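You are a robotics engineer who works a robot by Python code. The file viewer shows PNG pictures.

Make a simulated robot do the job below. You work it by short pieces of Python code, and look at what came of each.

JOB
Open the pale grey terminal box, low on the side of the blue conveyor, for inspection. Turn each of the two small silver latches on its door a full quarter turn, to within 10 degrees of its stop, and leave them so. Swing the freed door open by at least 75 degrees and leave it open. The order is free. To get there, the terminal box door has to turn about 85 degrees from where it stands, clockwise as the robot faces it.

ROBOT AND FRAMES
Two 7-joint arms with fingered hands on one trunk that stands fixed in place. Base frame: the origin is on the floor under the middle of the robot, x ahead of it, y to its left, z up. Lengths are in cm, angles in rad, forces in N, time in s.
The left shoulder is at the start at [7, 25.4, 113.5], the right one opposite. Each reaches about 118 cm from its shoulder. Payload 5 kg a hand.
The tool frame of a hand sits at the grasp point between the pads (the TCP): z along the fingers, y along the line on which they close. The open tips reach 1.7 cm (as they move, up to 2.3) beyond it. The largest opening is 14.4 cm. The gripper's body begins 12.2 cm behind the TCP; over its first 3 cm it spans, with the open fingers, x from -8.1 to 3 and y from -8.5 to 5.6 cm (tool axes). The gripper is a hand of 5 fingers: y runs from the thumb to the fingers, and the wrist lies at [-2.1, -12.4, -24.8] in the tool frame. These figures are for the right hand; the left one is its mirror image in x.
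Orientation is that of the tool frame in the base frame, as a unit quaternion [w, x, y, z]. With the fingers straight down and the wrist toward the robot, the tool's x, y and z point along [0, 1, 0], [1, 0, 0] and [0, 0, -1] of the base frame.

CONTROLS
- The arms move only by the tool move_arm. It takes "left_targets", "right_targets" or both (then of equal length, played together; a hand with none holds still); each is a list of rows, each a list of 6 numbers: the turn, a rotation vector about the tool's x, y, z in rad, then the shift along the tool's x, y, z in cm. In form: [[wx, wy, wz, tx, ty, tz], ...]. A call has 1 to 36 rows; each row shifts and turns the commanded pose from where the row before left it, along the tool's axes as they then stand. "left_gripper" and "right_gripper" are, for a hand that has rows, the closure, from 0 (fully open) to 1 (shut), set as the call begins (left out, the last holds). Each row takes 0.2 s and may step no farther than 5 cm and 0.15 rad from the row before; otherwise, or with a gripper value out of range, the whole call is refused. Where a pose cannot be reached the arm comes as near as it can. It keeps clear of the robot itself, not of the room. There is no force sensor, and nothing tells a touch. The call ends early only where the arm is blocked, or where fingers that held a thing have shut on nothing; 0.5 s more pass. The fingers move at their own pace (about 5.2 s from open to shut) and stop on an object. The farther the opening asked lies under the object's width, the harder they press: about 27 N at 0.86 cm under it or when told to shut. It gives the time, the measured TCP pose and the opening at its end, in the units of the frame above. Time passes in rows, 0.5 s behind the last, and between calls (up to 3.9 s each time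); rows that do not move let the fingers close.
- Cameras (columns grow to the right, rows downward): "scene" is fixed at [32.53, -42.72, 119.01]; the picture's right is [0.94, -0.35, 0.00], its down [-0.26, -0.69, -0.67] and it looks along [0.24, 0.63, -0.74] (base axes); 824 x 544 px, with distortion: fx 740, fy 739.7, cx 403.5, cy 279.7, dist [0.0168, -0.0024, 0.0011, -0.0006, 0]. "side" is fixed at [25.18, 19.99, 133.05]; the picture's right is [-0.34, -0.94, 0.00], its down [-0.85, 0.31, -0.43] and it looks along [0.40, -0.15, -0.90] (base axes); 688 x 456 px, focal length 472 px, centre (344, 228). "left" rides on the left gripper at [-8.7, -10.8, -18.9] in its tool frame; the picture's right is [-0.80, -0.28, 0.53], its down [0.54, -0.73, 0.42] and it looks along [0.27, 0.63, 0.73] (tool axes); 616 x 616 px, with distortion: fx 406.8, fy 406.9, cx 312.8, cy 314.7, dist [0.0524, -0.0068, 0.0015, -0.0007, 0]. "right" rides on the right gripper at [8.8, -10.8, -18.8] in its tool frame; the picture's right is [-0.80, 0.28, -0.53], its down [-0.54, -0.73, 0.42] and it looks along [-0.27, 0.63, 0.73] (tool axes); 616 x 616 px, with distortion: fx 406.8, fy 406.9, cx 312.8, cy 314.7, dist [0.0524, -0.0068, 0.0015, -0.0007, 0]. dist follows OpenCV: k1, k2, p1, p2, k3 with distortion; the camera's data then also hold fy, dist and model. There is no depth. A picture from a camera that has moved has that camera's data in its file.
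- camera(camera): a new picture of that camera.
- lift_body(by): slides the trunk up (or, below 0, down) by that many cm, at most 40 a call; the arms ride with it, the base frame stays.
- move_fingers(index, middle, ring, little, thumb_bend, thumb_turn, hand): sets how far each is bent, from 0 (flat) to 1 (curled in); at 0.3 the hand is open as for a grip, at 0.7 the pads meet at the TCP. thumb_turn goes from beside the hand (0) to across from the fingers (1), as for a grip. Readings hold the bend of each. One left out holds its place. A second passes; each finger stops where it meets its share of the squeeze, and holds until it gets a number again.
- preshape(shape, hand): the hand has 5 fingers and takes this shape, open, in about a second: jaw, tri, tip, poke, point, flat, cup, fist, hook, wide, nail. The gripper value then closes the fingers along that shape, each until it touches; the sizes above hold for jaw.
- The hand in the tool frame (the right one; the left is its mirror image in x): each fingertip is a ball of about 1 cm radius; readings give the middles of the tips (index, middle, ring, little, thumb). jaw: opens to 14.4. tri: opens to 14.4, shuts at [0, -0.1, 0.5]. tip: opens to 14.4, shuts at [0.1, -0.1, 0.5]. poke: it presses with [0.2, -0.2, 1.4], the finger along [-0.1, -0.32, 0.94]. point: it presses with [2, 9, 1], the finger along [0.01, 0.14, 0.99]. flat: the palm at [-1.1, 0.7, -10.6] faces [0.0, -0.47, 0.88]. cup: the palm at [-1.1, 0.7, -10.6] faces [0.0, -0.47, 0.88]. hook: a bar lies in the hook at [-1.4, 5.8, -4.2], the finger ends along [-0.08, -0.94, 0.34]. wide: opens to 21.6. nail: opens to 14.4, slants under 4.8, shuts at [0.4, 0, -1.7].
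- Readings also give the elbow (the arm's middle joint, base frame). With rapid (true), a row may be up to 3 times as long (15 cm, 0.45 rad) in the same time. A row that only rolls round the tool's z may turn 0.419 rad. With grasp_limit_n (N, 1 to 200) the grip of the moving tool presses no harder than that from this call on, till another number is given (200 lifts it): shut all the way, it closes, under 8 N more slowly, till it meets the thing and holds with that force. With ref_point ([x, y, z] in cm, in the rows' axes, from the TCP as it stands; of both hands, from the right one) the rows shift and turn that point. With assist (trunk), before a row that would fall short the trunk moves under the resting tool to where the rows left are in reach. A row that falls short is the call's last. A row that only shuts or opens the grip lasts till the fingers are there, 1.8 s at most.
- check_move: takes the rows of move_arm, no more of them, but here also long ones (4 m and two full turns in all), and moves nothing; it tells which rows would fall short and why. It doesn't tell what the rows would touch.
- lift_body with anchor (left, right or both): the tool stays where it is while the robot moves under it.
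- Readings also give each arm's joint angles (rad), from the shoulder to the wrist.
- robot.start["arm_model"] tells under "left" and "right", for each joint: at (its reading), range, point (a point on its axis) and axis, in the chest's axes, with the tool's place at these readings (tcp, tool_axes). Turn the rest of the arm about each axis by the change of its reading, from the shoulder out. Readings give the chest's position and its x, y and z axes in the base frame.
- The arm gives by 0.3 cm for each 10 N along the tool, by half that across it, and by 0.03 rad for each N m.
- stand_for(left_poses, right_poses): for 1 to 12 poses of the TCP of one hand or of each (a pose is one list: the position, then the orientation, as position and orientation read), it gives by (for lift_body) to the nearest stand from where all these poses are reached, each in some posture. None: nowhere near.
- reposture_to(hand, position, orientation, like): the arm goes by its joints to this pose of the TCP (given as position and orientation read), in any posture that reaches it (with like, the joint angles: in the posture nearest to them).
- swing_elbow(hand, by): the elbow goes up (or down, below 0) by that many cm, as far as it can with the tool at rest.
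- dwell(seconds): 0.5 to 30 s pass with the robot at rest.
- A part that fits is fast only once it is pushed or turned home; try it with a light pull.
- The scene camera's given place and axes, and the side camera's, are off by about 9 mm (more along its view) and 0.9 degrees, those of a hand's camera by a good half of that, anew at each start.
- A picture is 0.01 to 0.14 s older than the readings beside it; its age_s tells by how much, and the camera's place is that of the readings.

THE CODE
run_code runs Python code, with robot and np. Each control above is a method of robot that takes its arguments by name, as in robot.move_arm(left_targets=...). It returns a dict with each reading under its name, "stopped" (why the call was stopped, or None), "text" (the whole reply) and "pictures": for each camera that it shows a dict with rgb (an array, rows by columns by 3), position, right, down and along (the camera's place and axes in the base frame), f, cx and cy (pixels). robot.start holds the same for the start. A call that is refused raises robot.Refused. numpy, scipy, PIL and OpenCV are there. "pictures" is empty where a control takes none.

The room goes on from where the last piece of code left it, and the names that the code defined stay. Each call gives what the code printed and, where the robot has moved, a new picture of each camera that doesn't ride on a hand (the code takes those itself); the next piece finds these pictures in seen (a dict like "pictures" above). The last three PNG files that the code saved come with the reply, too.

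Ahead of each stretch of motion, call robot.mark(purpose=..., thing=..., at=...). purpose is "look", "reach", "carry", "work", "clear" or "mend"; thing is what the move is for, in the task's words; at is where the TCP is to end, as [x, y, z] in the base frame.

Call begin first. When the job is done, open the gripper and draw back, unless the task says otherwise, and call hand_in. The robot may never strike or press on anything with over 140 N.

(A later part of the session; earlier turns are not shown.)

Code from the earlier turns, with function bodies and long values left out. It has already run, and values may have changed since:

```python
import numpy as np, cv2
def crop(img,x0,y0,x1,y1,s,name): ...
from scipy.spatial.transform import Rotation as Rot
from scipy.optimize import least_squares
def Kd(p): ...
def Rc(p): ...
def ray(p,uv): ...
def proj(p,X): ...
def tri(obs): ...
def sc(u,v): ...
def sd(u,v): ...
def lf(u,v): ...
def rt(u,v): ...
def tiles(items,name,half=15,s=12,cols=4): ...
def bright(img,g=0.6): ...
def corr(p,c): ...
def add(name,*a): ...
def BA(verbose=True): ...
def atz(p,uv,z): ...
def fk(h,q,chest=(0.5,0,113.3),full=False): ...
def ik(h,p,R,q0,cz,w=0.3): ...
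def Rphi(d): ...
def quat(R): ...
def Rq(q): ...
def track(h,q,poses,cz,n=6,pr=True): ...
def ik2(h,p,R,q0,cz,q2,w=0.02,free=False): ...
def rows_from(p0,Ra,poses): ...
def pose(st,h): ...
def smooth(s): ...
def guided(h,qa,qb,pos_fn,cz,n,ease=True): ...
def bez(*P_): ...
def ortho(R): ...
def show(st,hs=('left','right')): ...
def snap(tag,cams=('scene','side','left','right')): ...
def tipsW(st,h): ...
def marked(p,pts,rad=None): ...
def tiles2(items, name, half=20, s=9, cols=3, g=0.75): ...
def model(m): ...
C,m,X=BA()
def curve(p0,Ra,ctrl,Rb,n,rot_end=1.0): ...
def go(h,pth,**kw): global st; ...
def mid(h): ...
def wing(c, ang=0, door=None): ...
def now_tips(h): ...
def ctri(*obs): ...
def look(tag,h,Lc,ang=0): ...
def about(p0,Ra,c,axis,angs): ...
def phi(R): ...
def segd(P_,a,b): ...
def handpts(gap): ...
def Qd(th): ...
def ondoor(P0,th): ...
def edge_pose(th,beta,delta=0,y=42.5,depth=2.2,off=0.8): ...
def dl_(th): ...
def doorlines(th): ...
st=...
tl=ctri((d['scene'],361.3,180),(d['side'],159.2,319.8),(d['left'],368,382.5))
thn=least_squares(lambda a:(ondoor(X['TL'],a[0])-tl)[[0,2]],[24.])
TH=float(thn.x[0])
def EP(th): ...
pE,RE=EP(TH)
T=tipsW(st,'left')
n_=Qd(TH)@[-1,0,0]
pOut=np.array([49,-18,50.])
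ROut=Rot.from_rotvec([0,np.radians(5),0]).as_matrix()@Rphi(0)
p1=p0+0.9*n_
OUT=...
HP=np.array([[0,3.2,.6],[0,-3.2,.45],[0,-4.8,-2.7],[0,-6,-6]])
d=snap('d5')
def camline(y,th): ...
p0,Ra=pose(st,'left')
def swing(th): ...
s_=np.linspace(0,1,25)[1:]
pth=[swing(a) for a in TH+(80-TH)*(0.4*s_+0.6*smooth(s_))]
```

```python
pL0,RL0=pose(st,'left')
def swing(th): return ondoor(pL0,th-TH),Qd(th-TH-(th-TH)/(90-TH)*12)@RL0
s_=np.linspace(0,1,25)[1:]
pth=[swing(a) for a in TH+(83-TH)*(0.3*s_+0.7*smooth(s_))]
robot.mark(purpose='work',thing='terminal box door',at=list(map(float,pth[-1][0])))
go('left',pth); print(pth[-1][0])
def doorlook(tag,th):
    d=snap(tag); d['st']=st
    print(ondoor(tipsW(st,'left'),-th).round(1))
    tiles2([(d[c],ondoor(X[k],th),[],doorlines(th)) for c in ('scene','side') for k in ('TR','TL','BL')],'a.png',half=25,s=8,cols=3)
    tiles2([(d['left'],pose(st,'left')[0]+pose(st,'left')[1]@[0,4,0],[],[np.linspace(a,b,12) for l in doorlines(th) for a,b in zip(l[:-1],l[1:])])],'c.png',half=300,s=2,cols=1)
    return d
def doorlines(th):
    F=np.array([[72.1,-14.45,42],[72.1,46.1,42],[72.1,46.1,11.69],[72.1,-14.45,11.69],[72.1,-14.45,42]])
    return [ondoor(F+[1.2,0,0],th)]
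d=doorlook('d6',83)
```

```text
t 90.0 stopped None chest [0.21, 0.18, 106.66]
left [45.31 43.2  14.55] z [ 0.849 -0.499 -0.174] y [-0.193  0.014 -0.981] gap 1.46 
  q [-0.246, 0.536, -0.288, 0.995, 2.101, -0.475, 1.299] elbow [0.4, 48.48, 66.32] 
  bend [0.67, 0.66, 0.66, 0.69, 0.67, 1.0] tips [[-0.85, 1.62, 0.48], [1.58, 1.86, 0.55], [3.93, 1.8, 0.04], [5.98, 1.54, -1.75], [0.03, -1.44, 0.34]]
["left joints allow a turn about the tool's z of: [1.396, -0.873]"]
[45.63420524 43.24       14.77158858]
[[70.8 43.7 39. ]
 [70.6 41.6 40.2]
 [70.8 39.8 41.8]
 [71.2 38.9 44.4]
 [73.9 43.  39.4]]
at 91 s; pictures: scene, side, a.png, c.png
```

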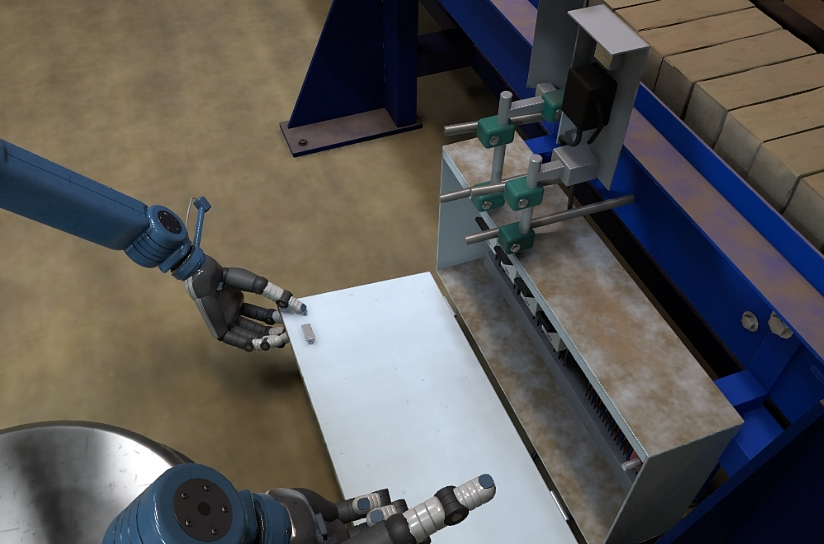

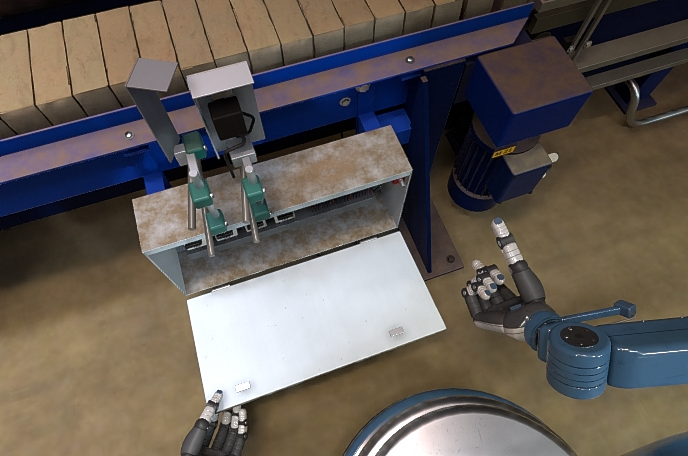

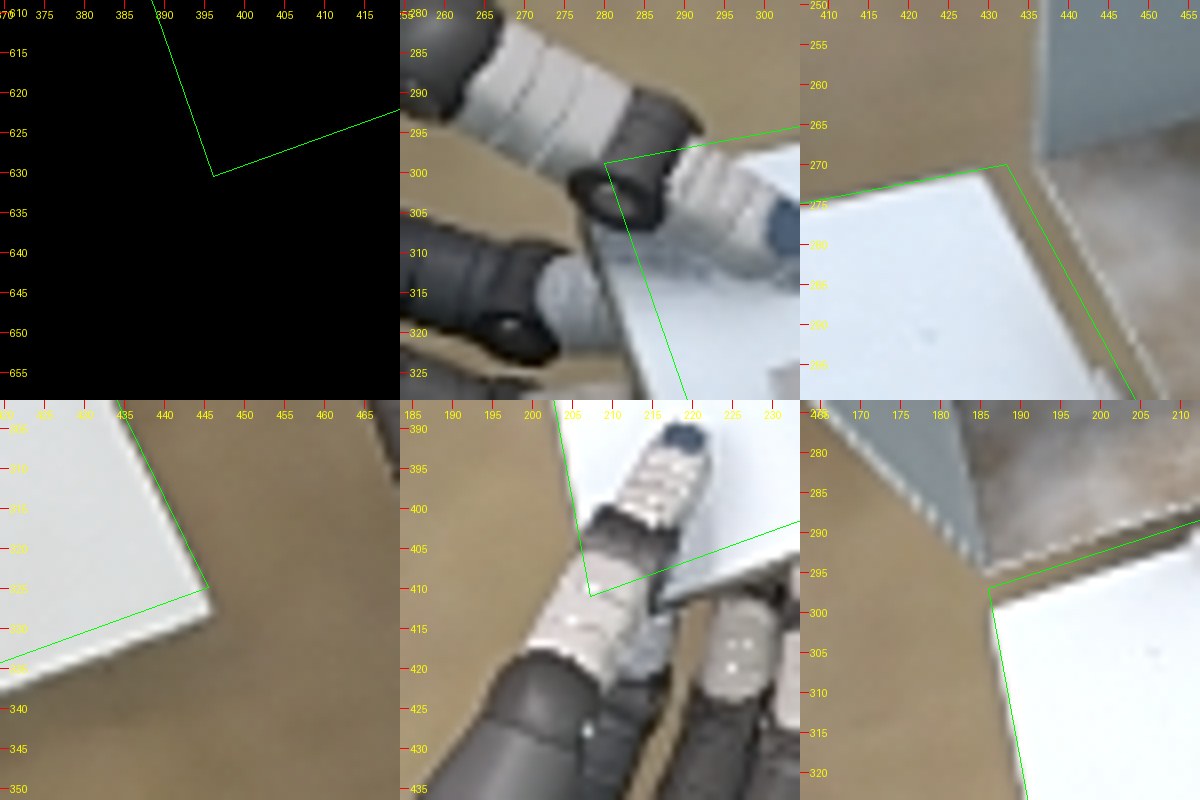

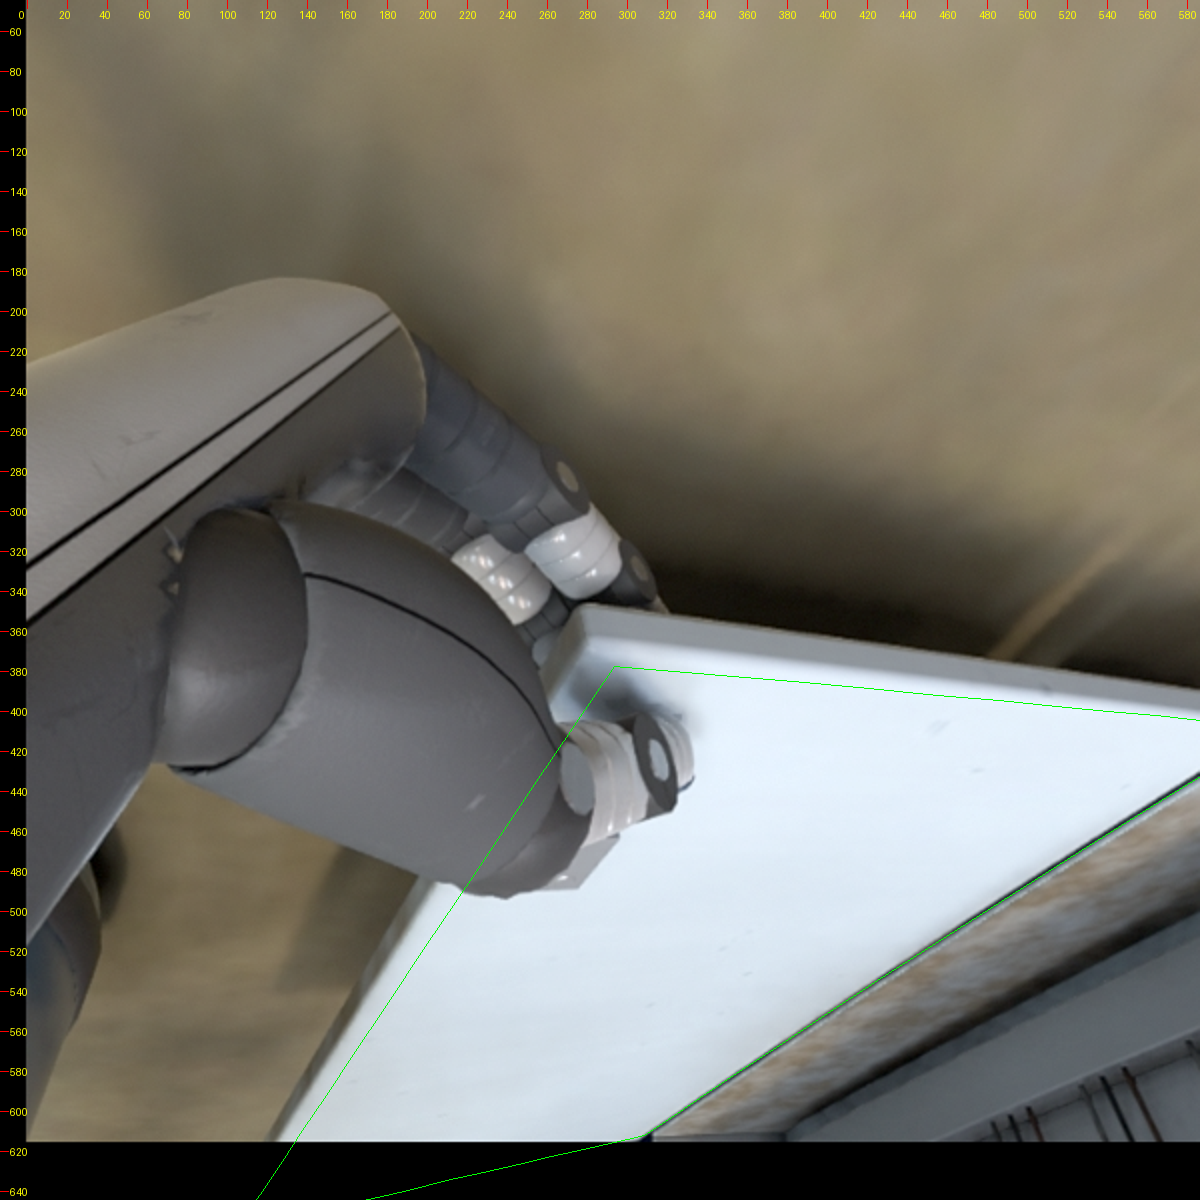

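```python
HX,HZ=72.85,11.45
p0,Ra=pose(st,'left')
pth=[(p0+np.array([-0.35,0,-2.2])*s,Ra) for s in np.linspace(0,1,12)[1:]]
print(robot.check_move(left_targets=rows_from(p0,Ra,pth))['text'])
robot.mark(purpose='work',thing='terminal box door',at=list(map(float,pth[-1][0])))
go('left',pth,left_gripper=0.55)
d=doorlook('d7',90)
```

```text
every row is in reach
left fingertips at the last pose, as now bent (base frame): [[45.8, 43.5, 10.9], [44.6, 41.5, 10.9], [43.1, 39.7, 11.2], [40.6, 38.7, 12.0], [45.8, 42.9, 14.1]]
t 95.5 stopped None chest [0.18, 0.15, 106.66]
left [45.25 43.27 12.63] z [ 0.85  -0.496 -0.176] y [-0.199  0.007 -0.98 ] gap 6.57 
  q [-0.206, 0.492, -0.262, 0.895, 2.112, -0.52, 1.232] elbow [1.6, 46.57, 65.24] 
  bend [0.52, 0.52, 0.52, 0.52, 0.52, 1.0] tips [[-0.82, 4.3, 0.47], [1.59, 4.3, 0.58], [3.89, 4.35, 0.03], [6.07, 4.59, -1.69], [-0.04, -4.42, 0.39]]
["left joints allow a turn about the tool's z of: [1.222, -0.698]"]
[[69.7 43.8 39.1]
 [69.9 41.6 40.2]
 [70.1 39.9 41.8]
 [70.4 38.9 44.4]
 [78.3 43.1 37.8]]
at 96 s; pictures: scene, side, a.png, c.png
```

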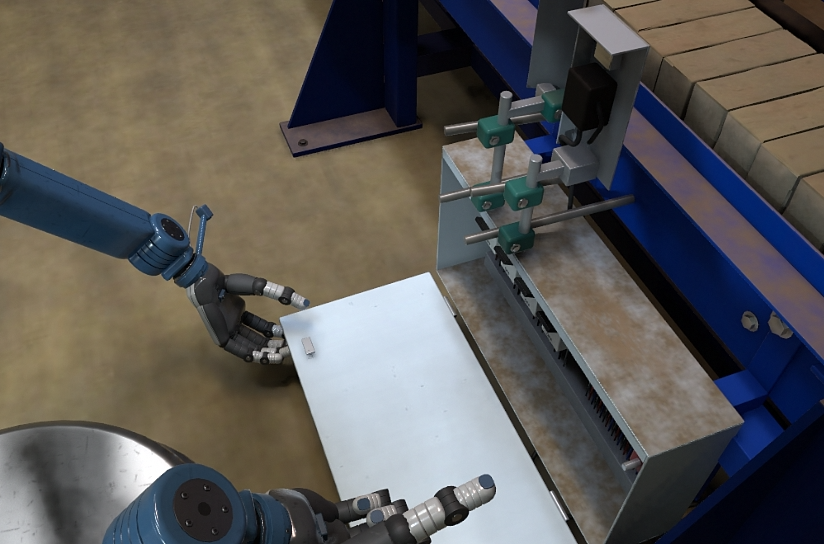

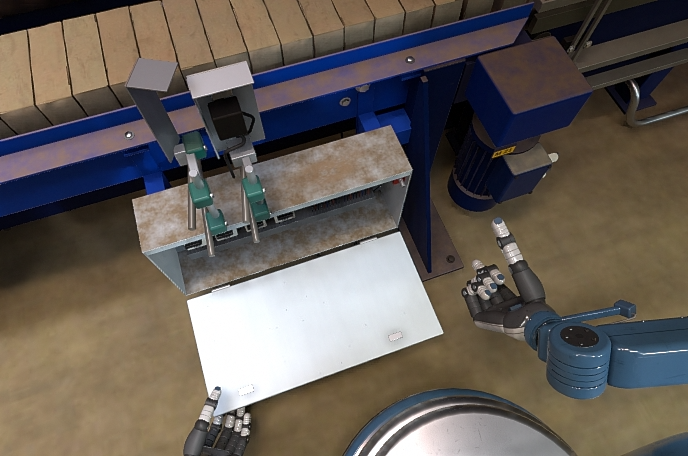

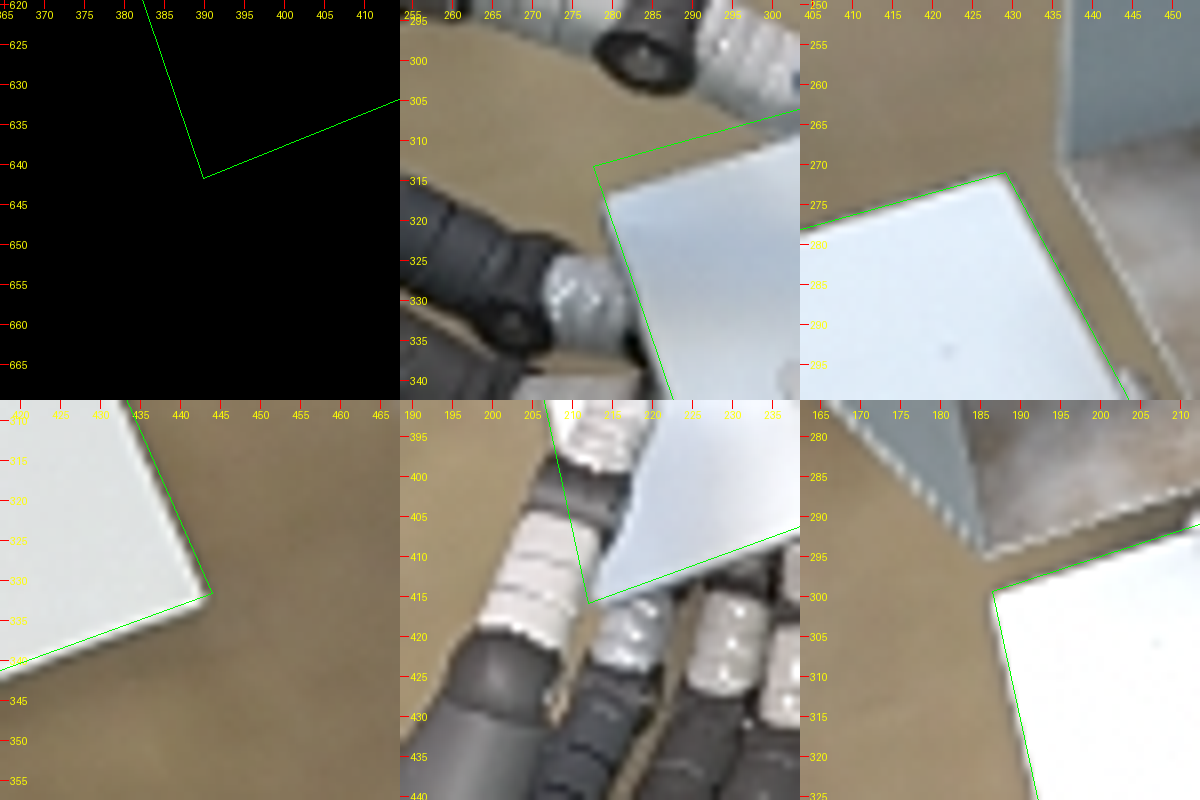

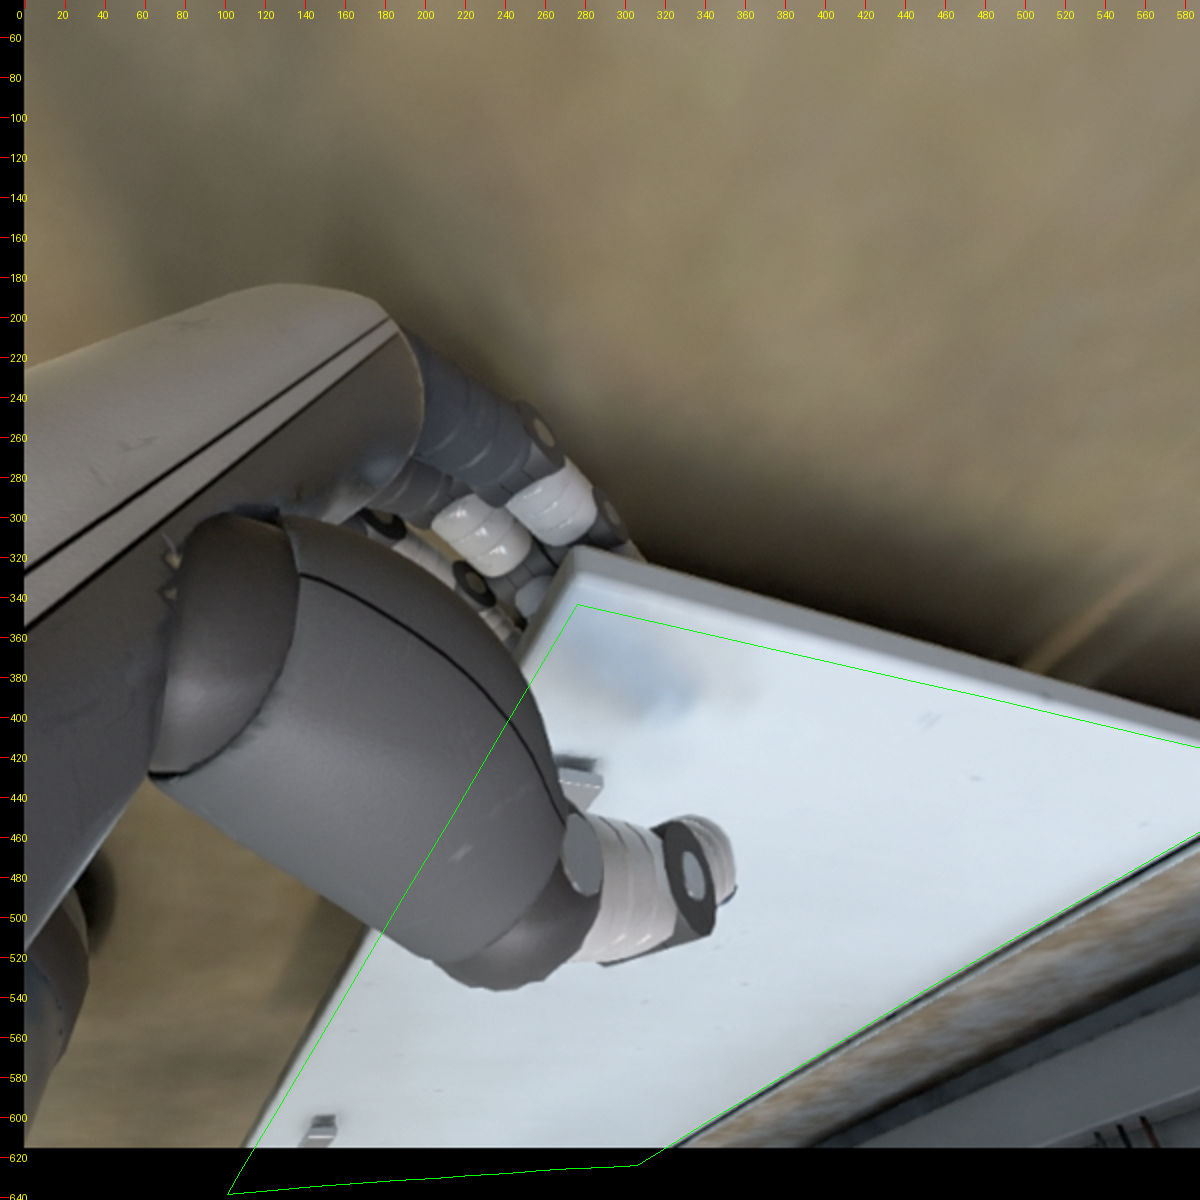

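```python
p0,Ra=pose(st,'left')
robot.mark(purpose='clear',thing='terminal box door',at=list(map(float,p0)))
go('left',[(p0,Ra)]*12,left_gripper=0.0)
d=doorlook('d8',95)
```

```text
t 100.7 stopped None chest [0.17, 0.14, 106.66]
left [45.25 43.25 12.79] z [ 0.851 -0.496 -0.174] y [-0.198  0.004 -0.98 ] gap 13.61 
  q [-0.206, 0.494, -0.264, 0.897, 2.112, -0.52, 1.237] elbow [1.6, 46.57, 65.24] 
  bend [0.31, 0.3, 0.3, 0.33, 0.33, 0.98] tips [[-0.85, 8.11, 0.53], [1.63, 8.2, 0.47], [3.84, 8.19, 0.03], [5.99, 7.62, -2.33], [-0.04, -8.18, 0.34]]
["left joints allow a turn about the tool's z of: [1.222, -0.698]"]
[[68.6 43.8 40.3]
 [68.8 41.6 41.5]
 [69.3 39.9 42.9]
 [70.7 39.2 45.8]
 [84.3 43.1 36.2]]
at 101 s; pictures: scene, side, a.png, c.png
```

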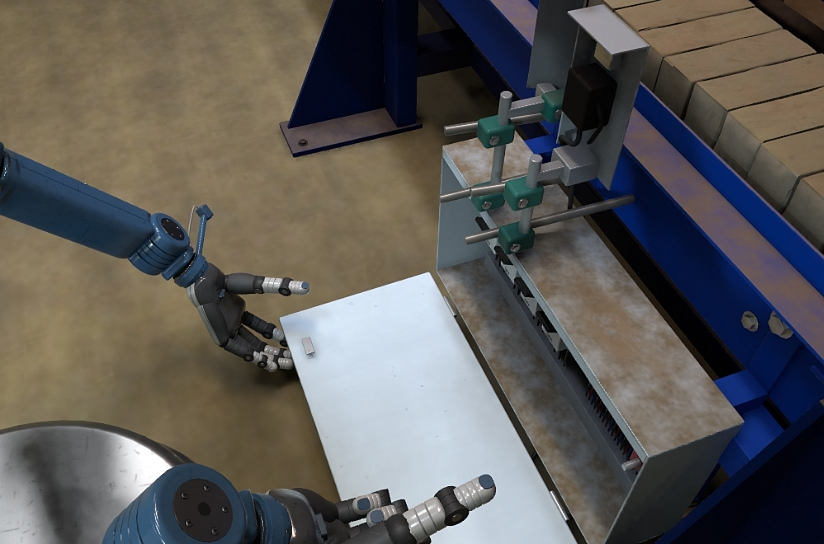

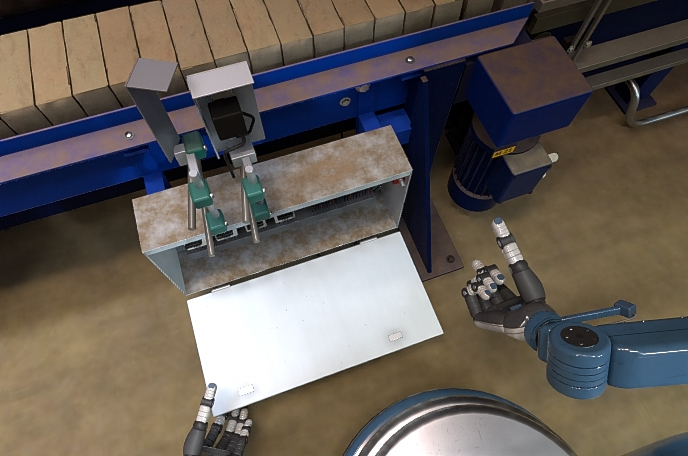

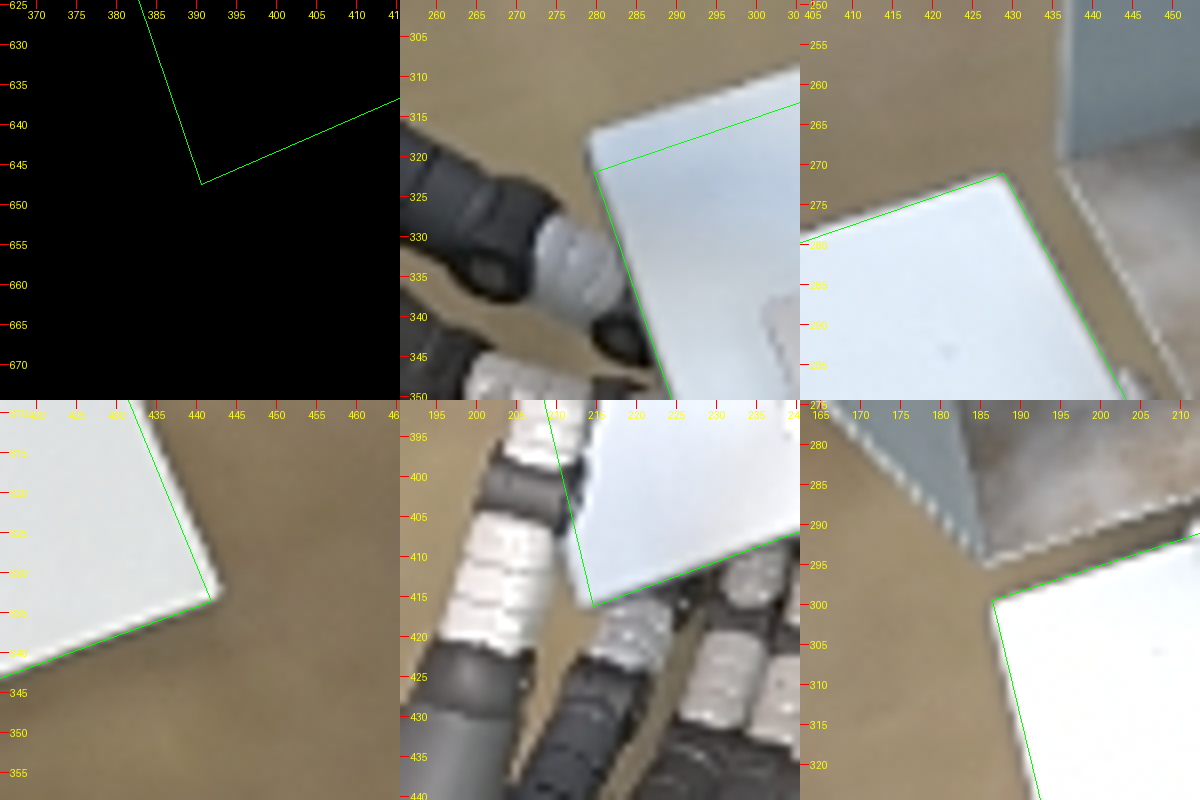

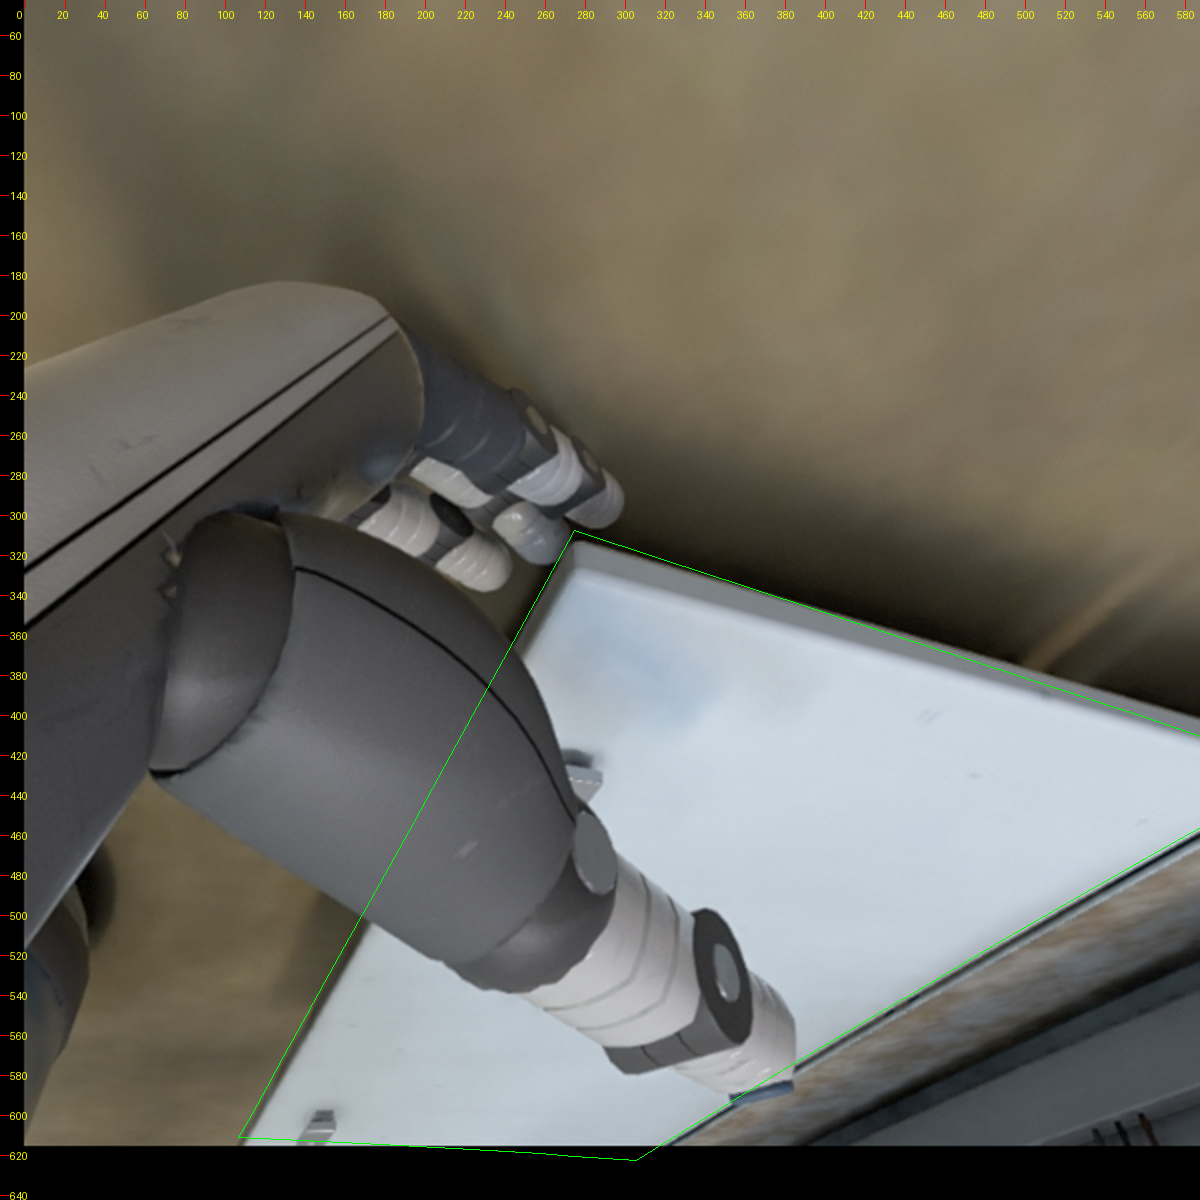

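```python
p0,Ra=pose(st,'left'); pF=np.array([39.,53,34])
pth=curve(p0,Ra,[p0-Ra[:,2]*8,[37.5,51,17],pF],Ra,14)
tp=np.array(st['left_fingertips'])[:3]
for p,R in pth[:8]: print(ondoor(p+tp@R.T,-92).round(1).tolist())
t=robot.check_move(left_targets=rows_from(p0,Ra,pth))['text']; print(t)
if t.startswith('every'):
    robot.mark(purpose='clear',thing='terminal box door',at=list(map(float,pF)))
    go('left',pth)
    d=doorlook('end',92)
    def camrect(y): return [ondoor(np.array([[74.6,y-.6,39.4],[74.6,y+2.9,39.4],[74.6,y+2.9,38.0],[74.6,y-.6,38.0],[74.6,y-.6,39.4]]),92)]
    tiles2([(d[c],ondoor([74.4,y+1,38.75],92),[],camrect(y) if k else []) for k in (0,1) for c,y in (('side',-3),('side',36.1),('scene',36.1))],'b.png',half=18,s=12,cols=3,g=2.2)
```

```text
[[67.2, 44.1, 40.6], [67.4, 42.0, 41.9], [67.8, 40.3, 43.3]]
[[67.5, 44.7, 41.5], [67.7, 42.6, 42.8], [68.0, 40.9, 44.3]]
[[67.9, 45.5, 42.6], [68.1, 43.4, 43.9], [68.4, 41.7, 45.3]]
[[68.5, 46.4, 43.7], [68.7, 44.3, 45.0], [69.0, 42.6, 46.4]]
[[69.3, 47.4, 44.7], [69.5, 45.2, 46.0], [69.9, 43.5, 47.4]]
[[70.5, 48.4, 45.5], [70.7, 46.2, 46.8], [71.0, 44.5, 48.2]]
[[72.0, 49.4, 46.1], [72.2, 47.2, 47.3], [72.6, 45.5, 48.8]]
[[74.0, 50.3, 46.4], [74.2, 48.2, 47.7], [74.5, 46.5, 49.1]]
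every row is in reach
left fingertips at the last pose, as now bent (base frame): [[38.3, 53.3, 25.8], [37.1, 51.2, 25.9], [35.6, 49.5, 26.2], [32.6, 48.8, 27.4], [41.0, 52.7, 41.8]]
t 106.8 stopped None chest [0.16, 0.19, 106.67]
left [39.27 52.64 33.94] z [ 0.851 -0.494 -0.179] y [-0.203  0.005 -0.979] gap 13.61 
  q [-0.733, 0.948, -0.103, 1.581, 2.222, -0.351, 1.559] elbow [-8.86, 63.19, 83.59] 
  bend [0.31, 0.3, 0.3, 0.33, 0.33, 0.98] tips [[-0.85, 8.11, 0.53], [1.63, 8.2, 0.47], [3.84, 8.19, 0.03], [5.99, 7.62, -2.33], [-0.04, -8.18, 0.34]]
["left joints allow a turn about the tool's z of: [2.967, -1.92]"]
[[ 88.4  53.2  45.3]
 [ 88.6  51.   46.6]
 [ 89.   49.3  48. ]
 [ 90.3  48.6  50.9]
 [104.4  52.5  42. ]]
at 107 s; pictures: scene, side, a.png, c.png, b.png
```

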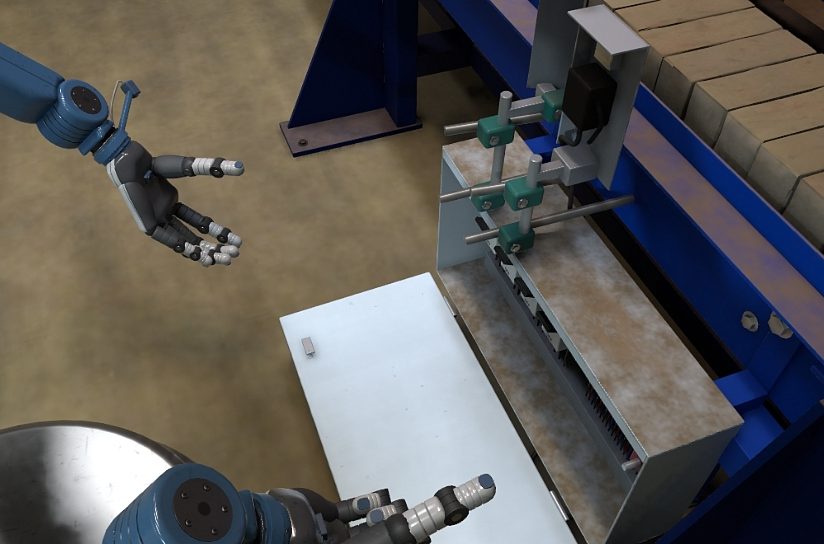

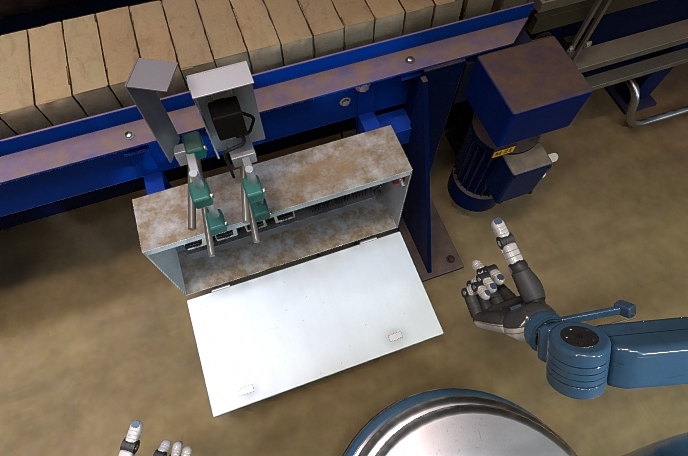

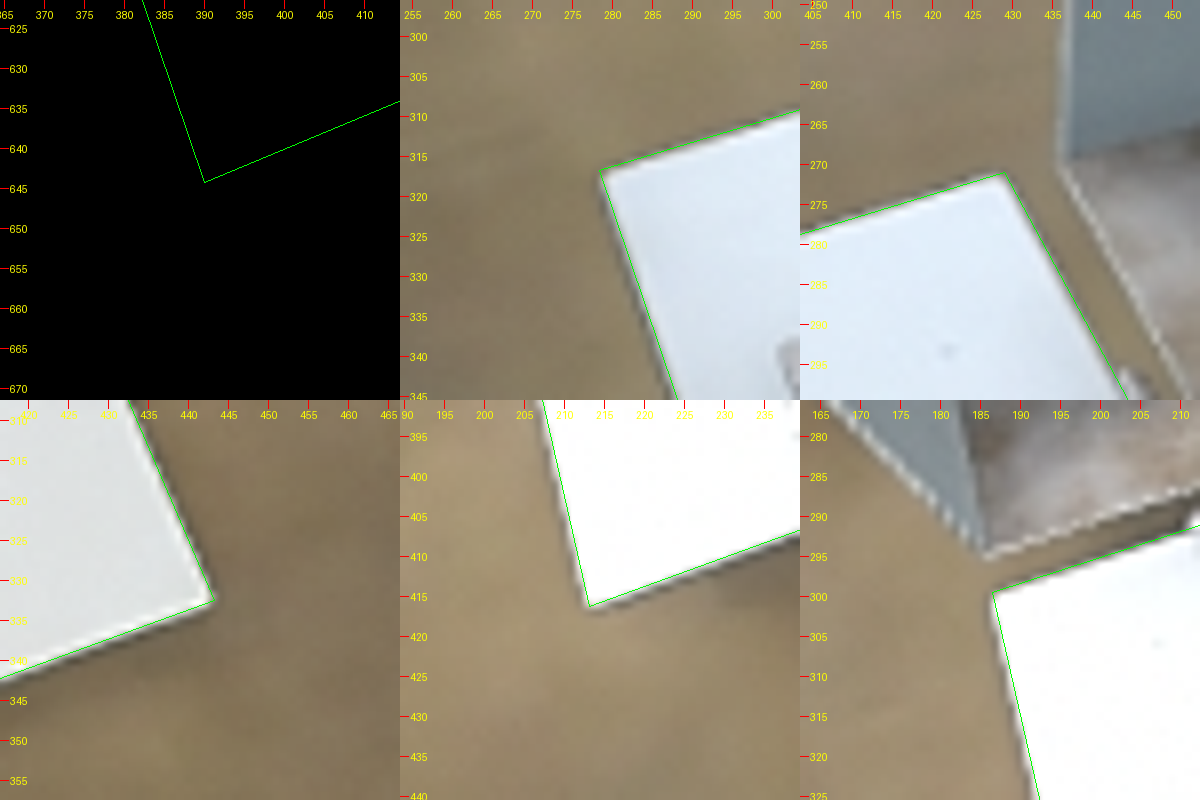

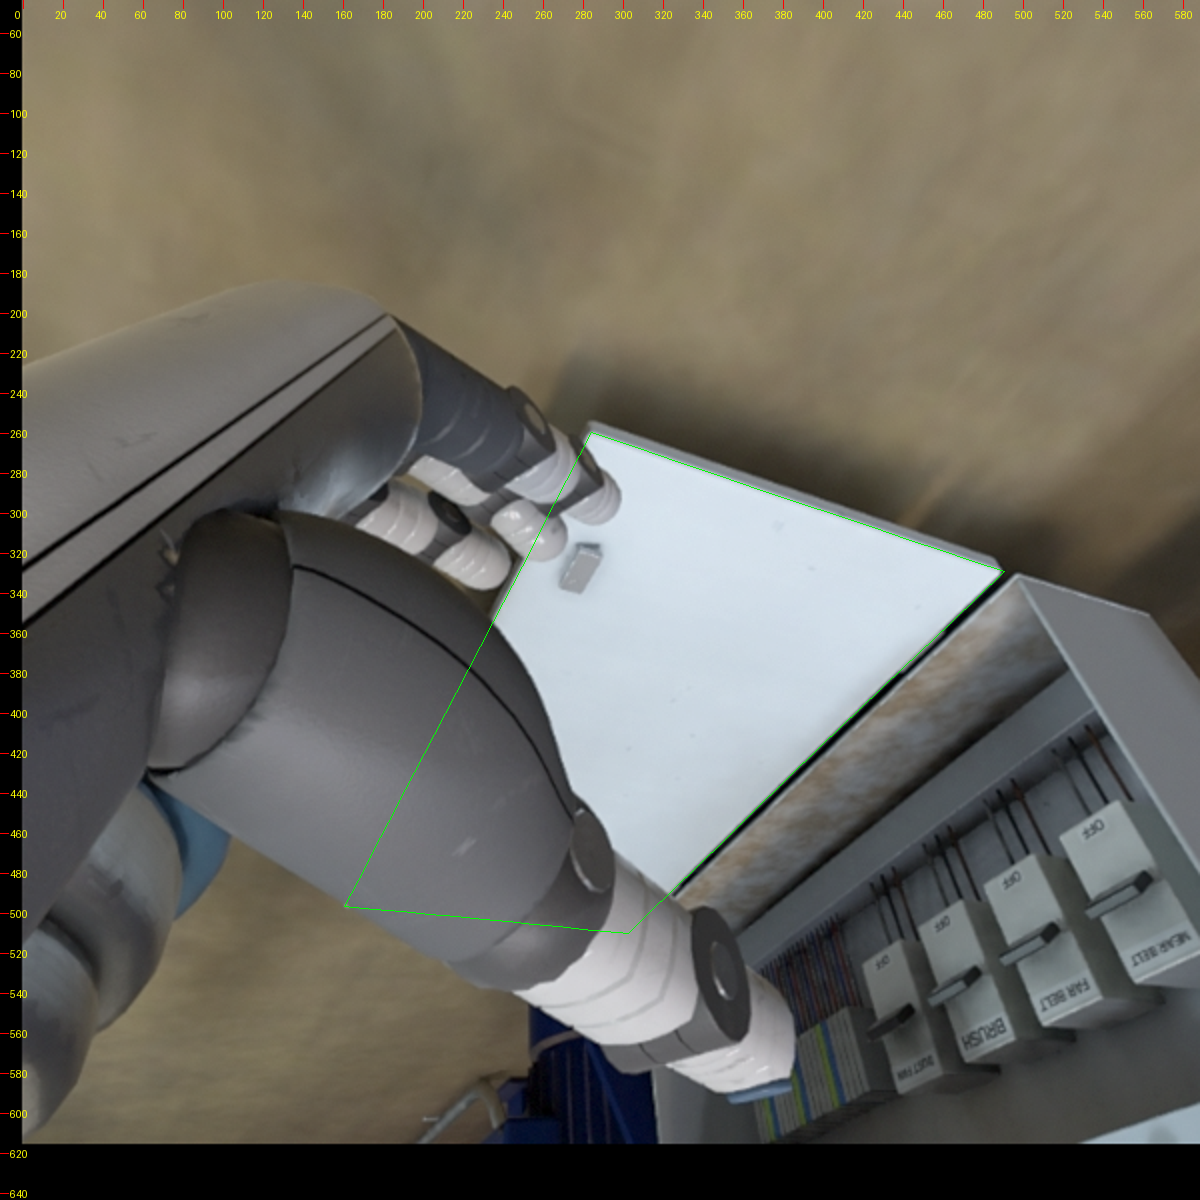

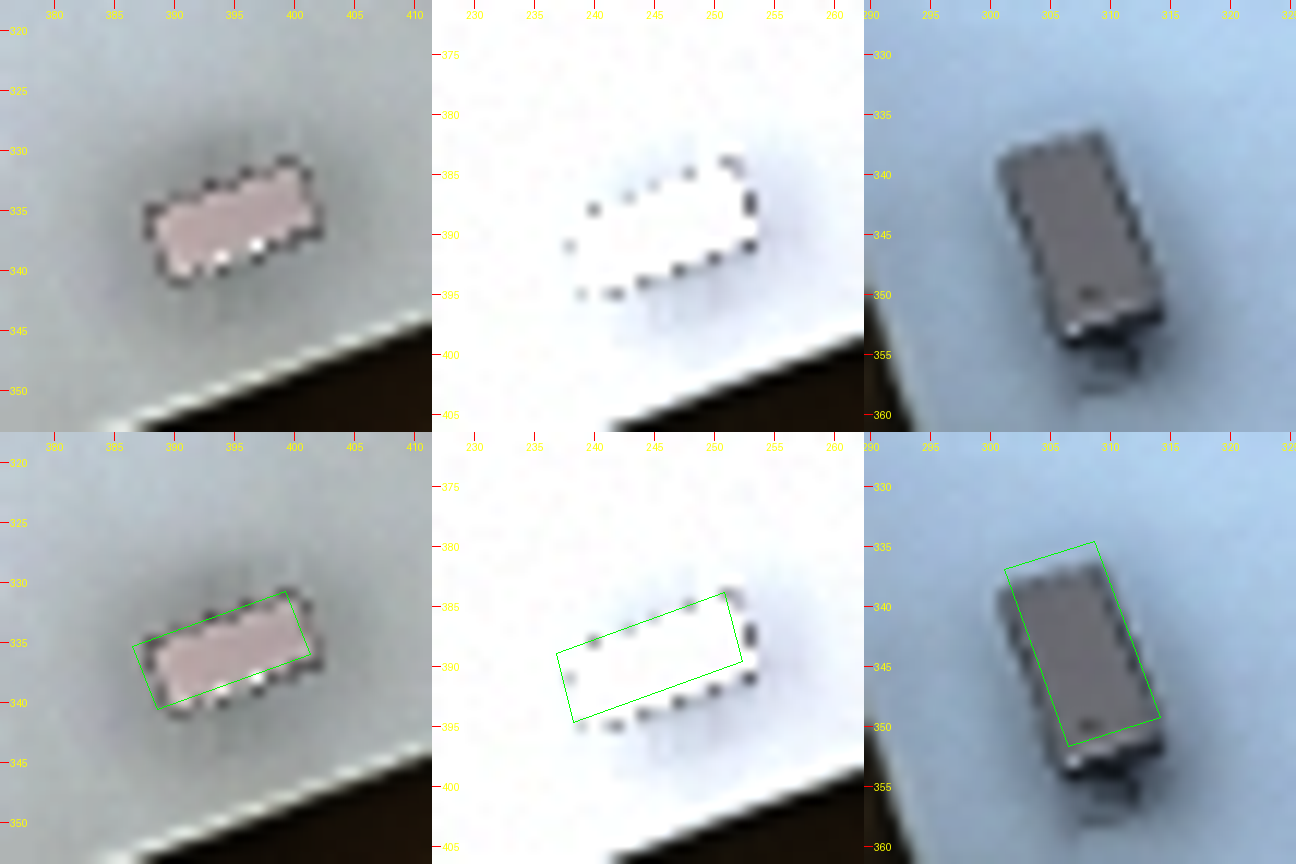

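Request:
hand_in()

```text
Handed in.
```

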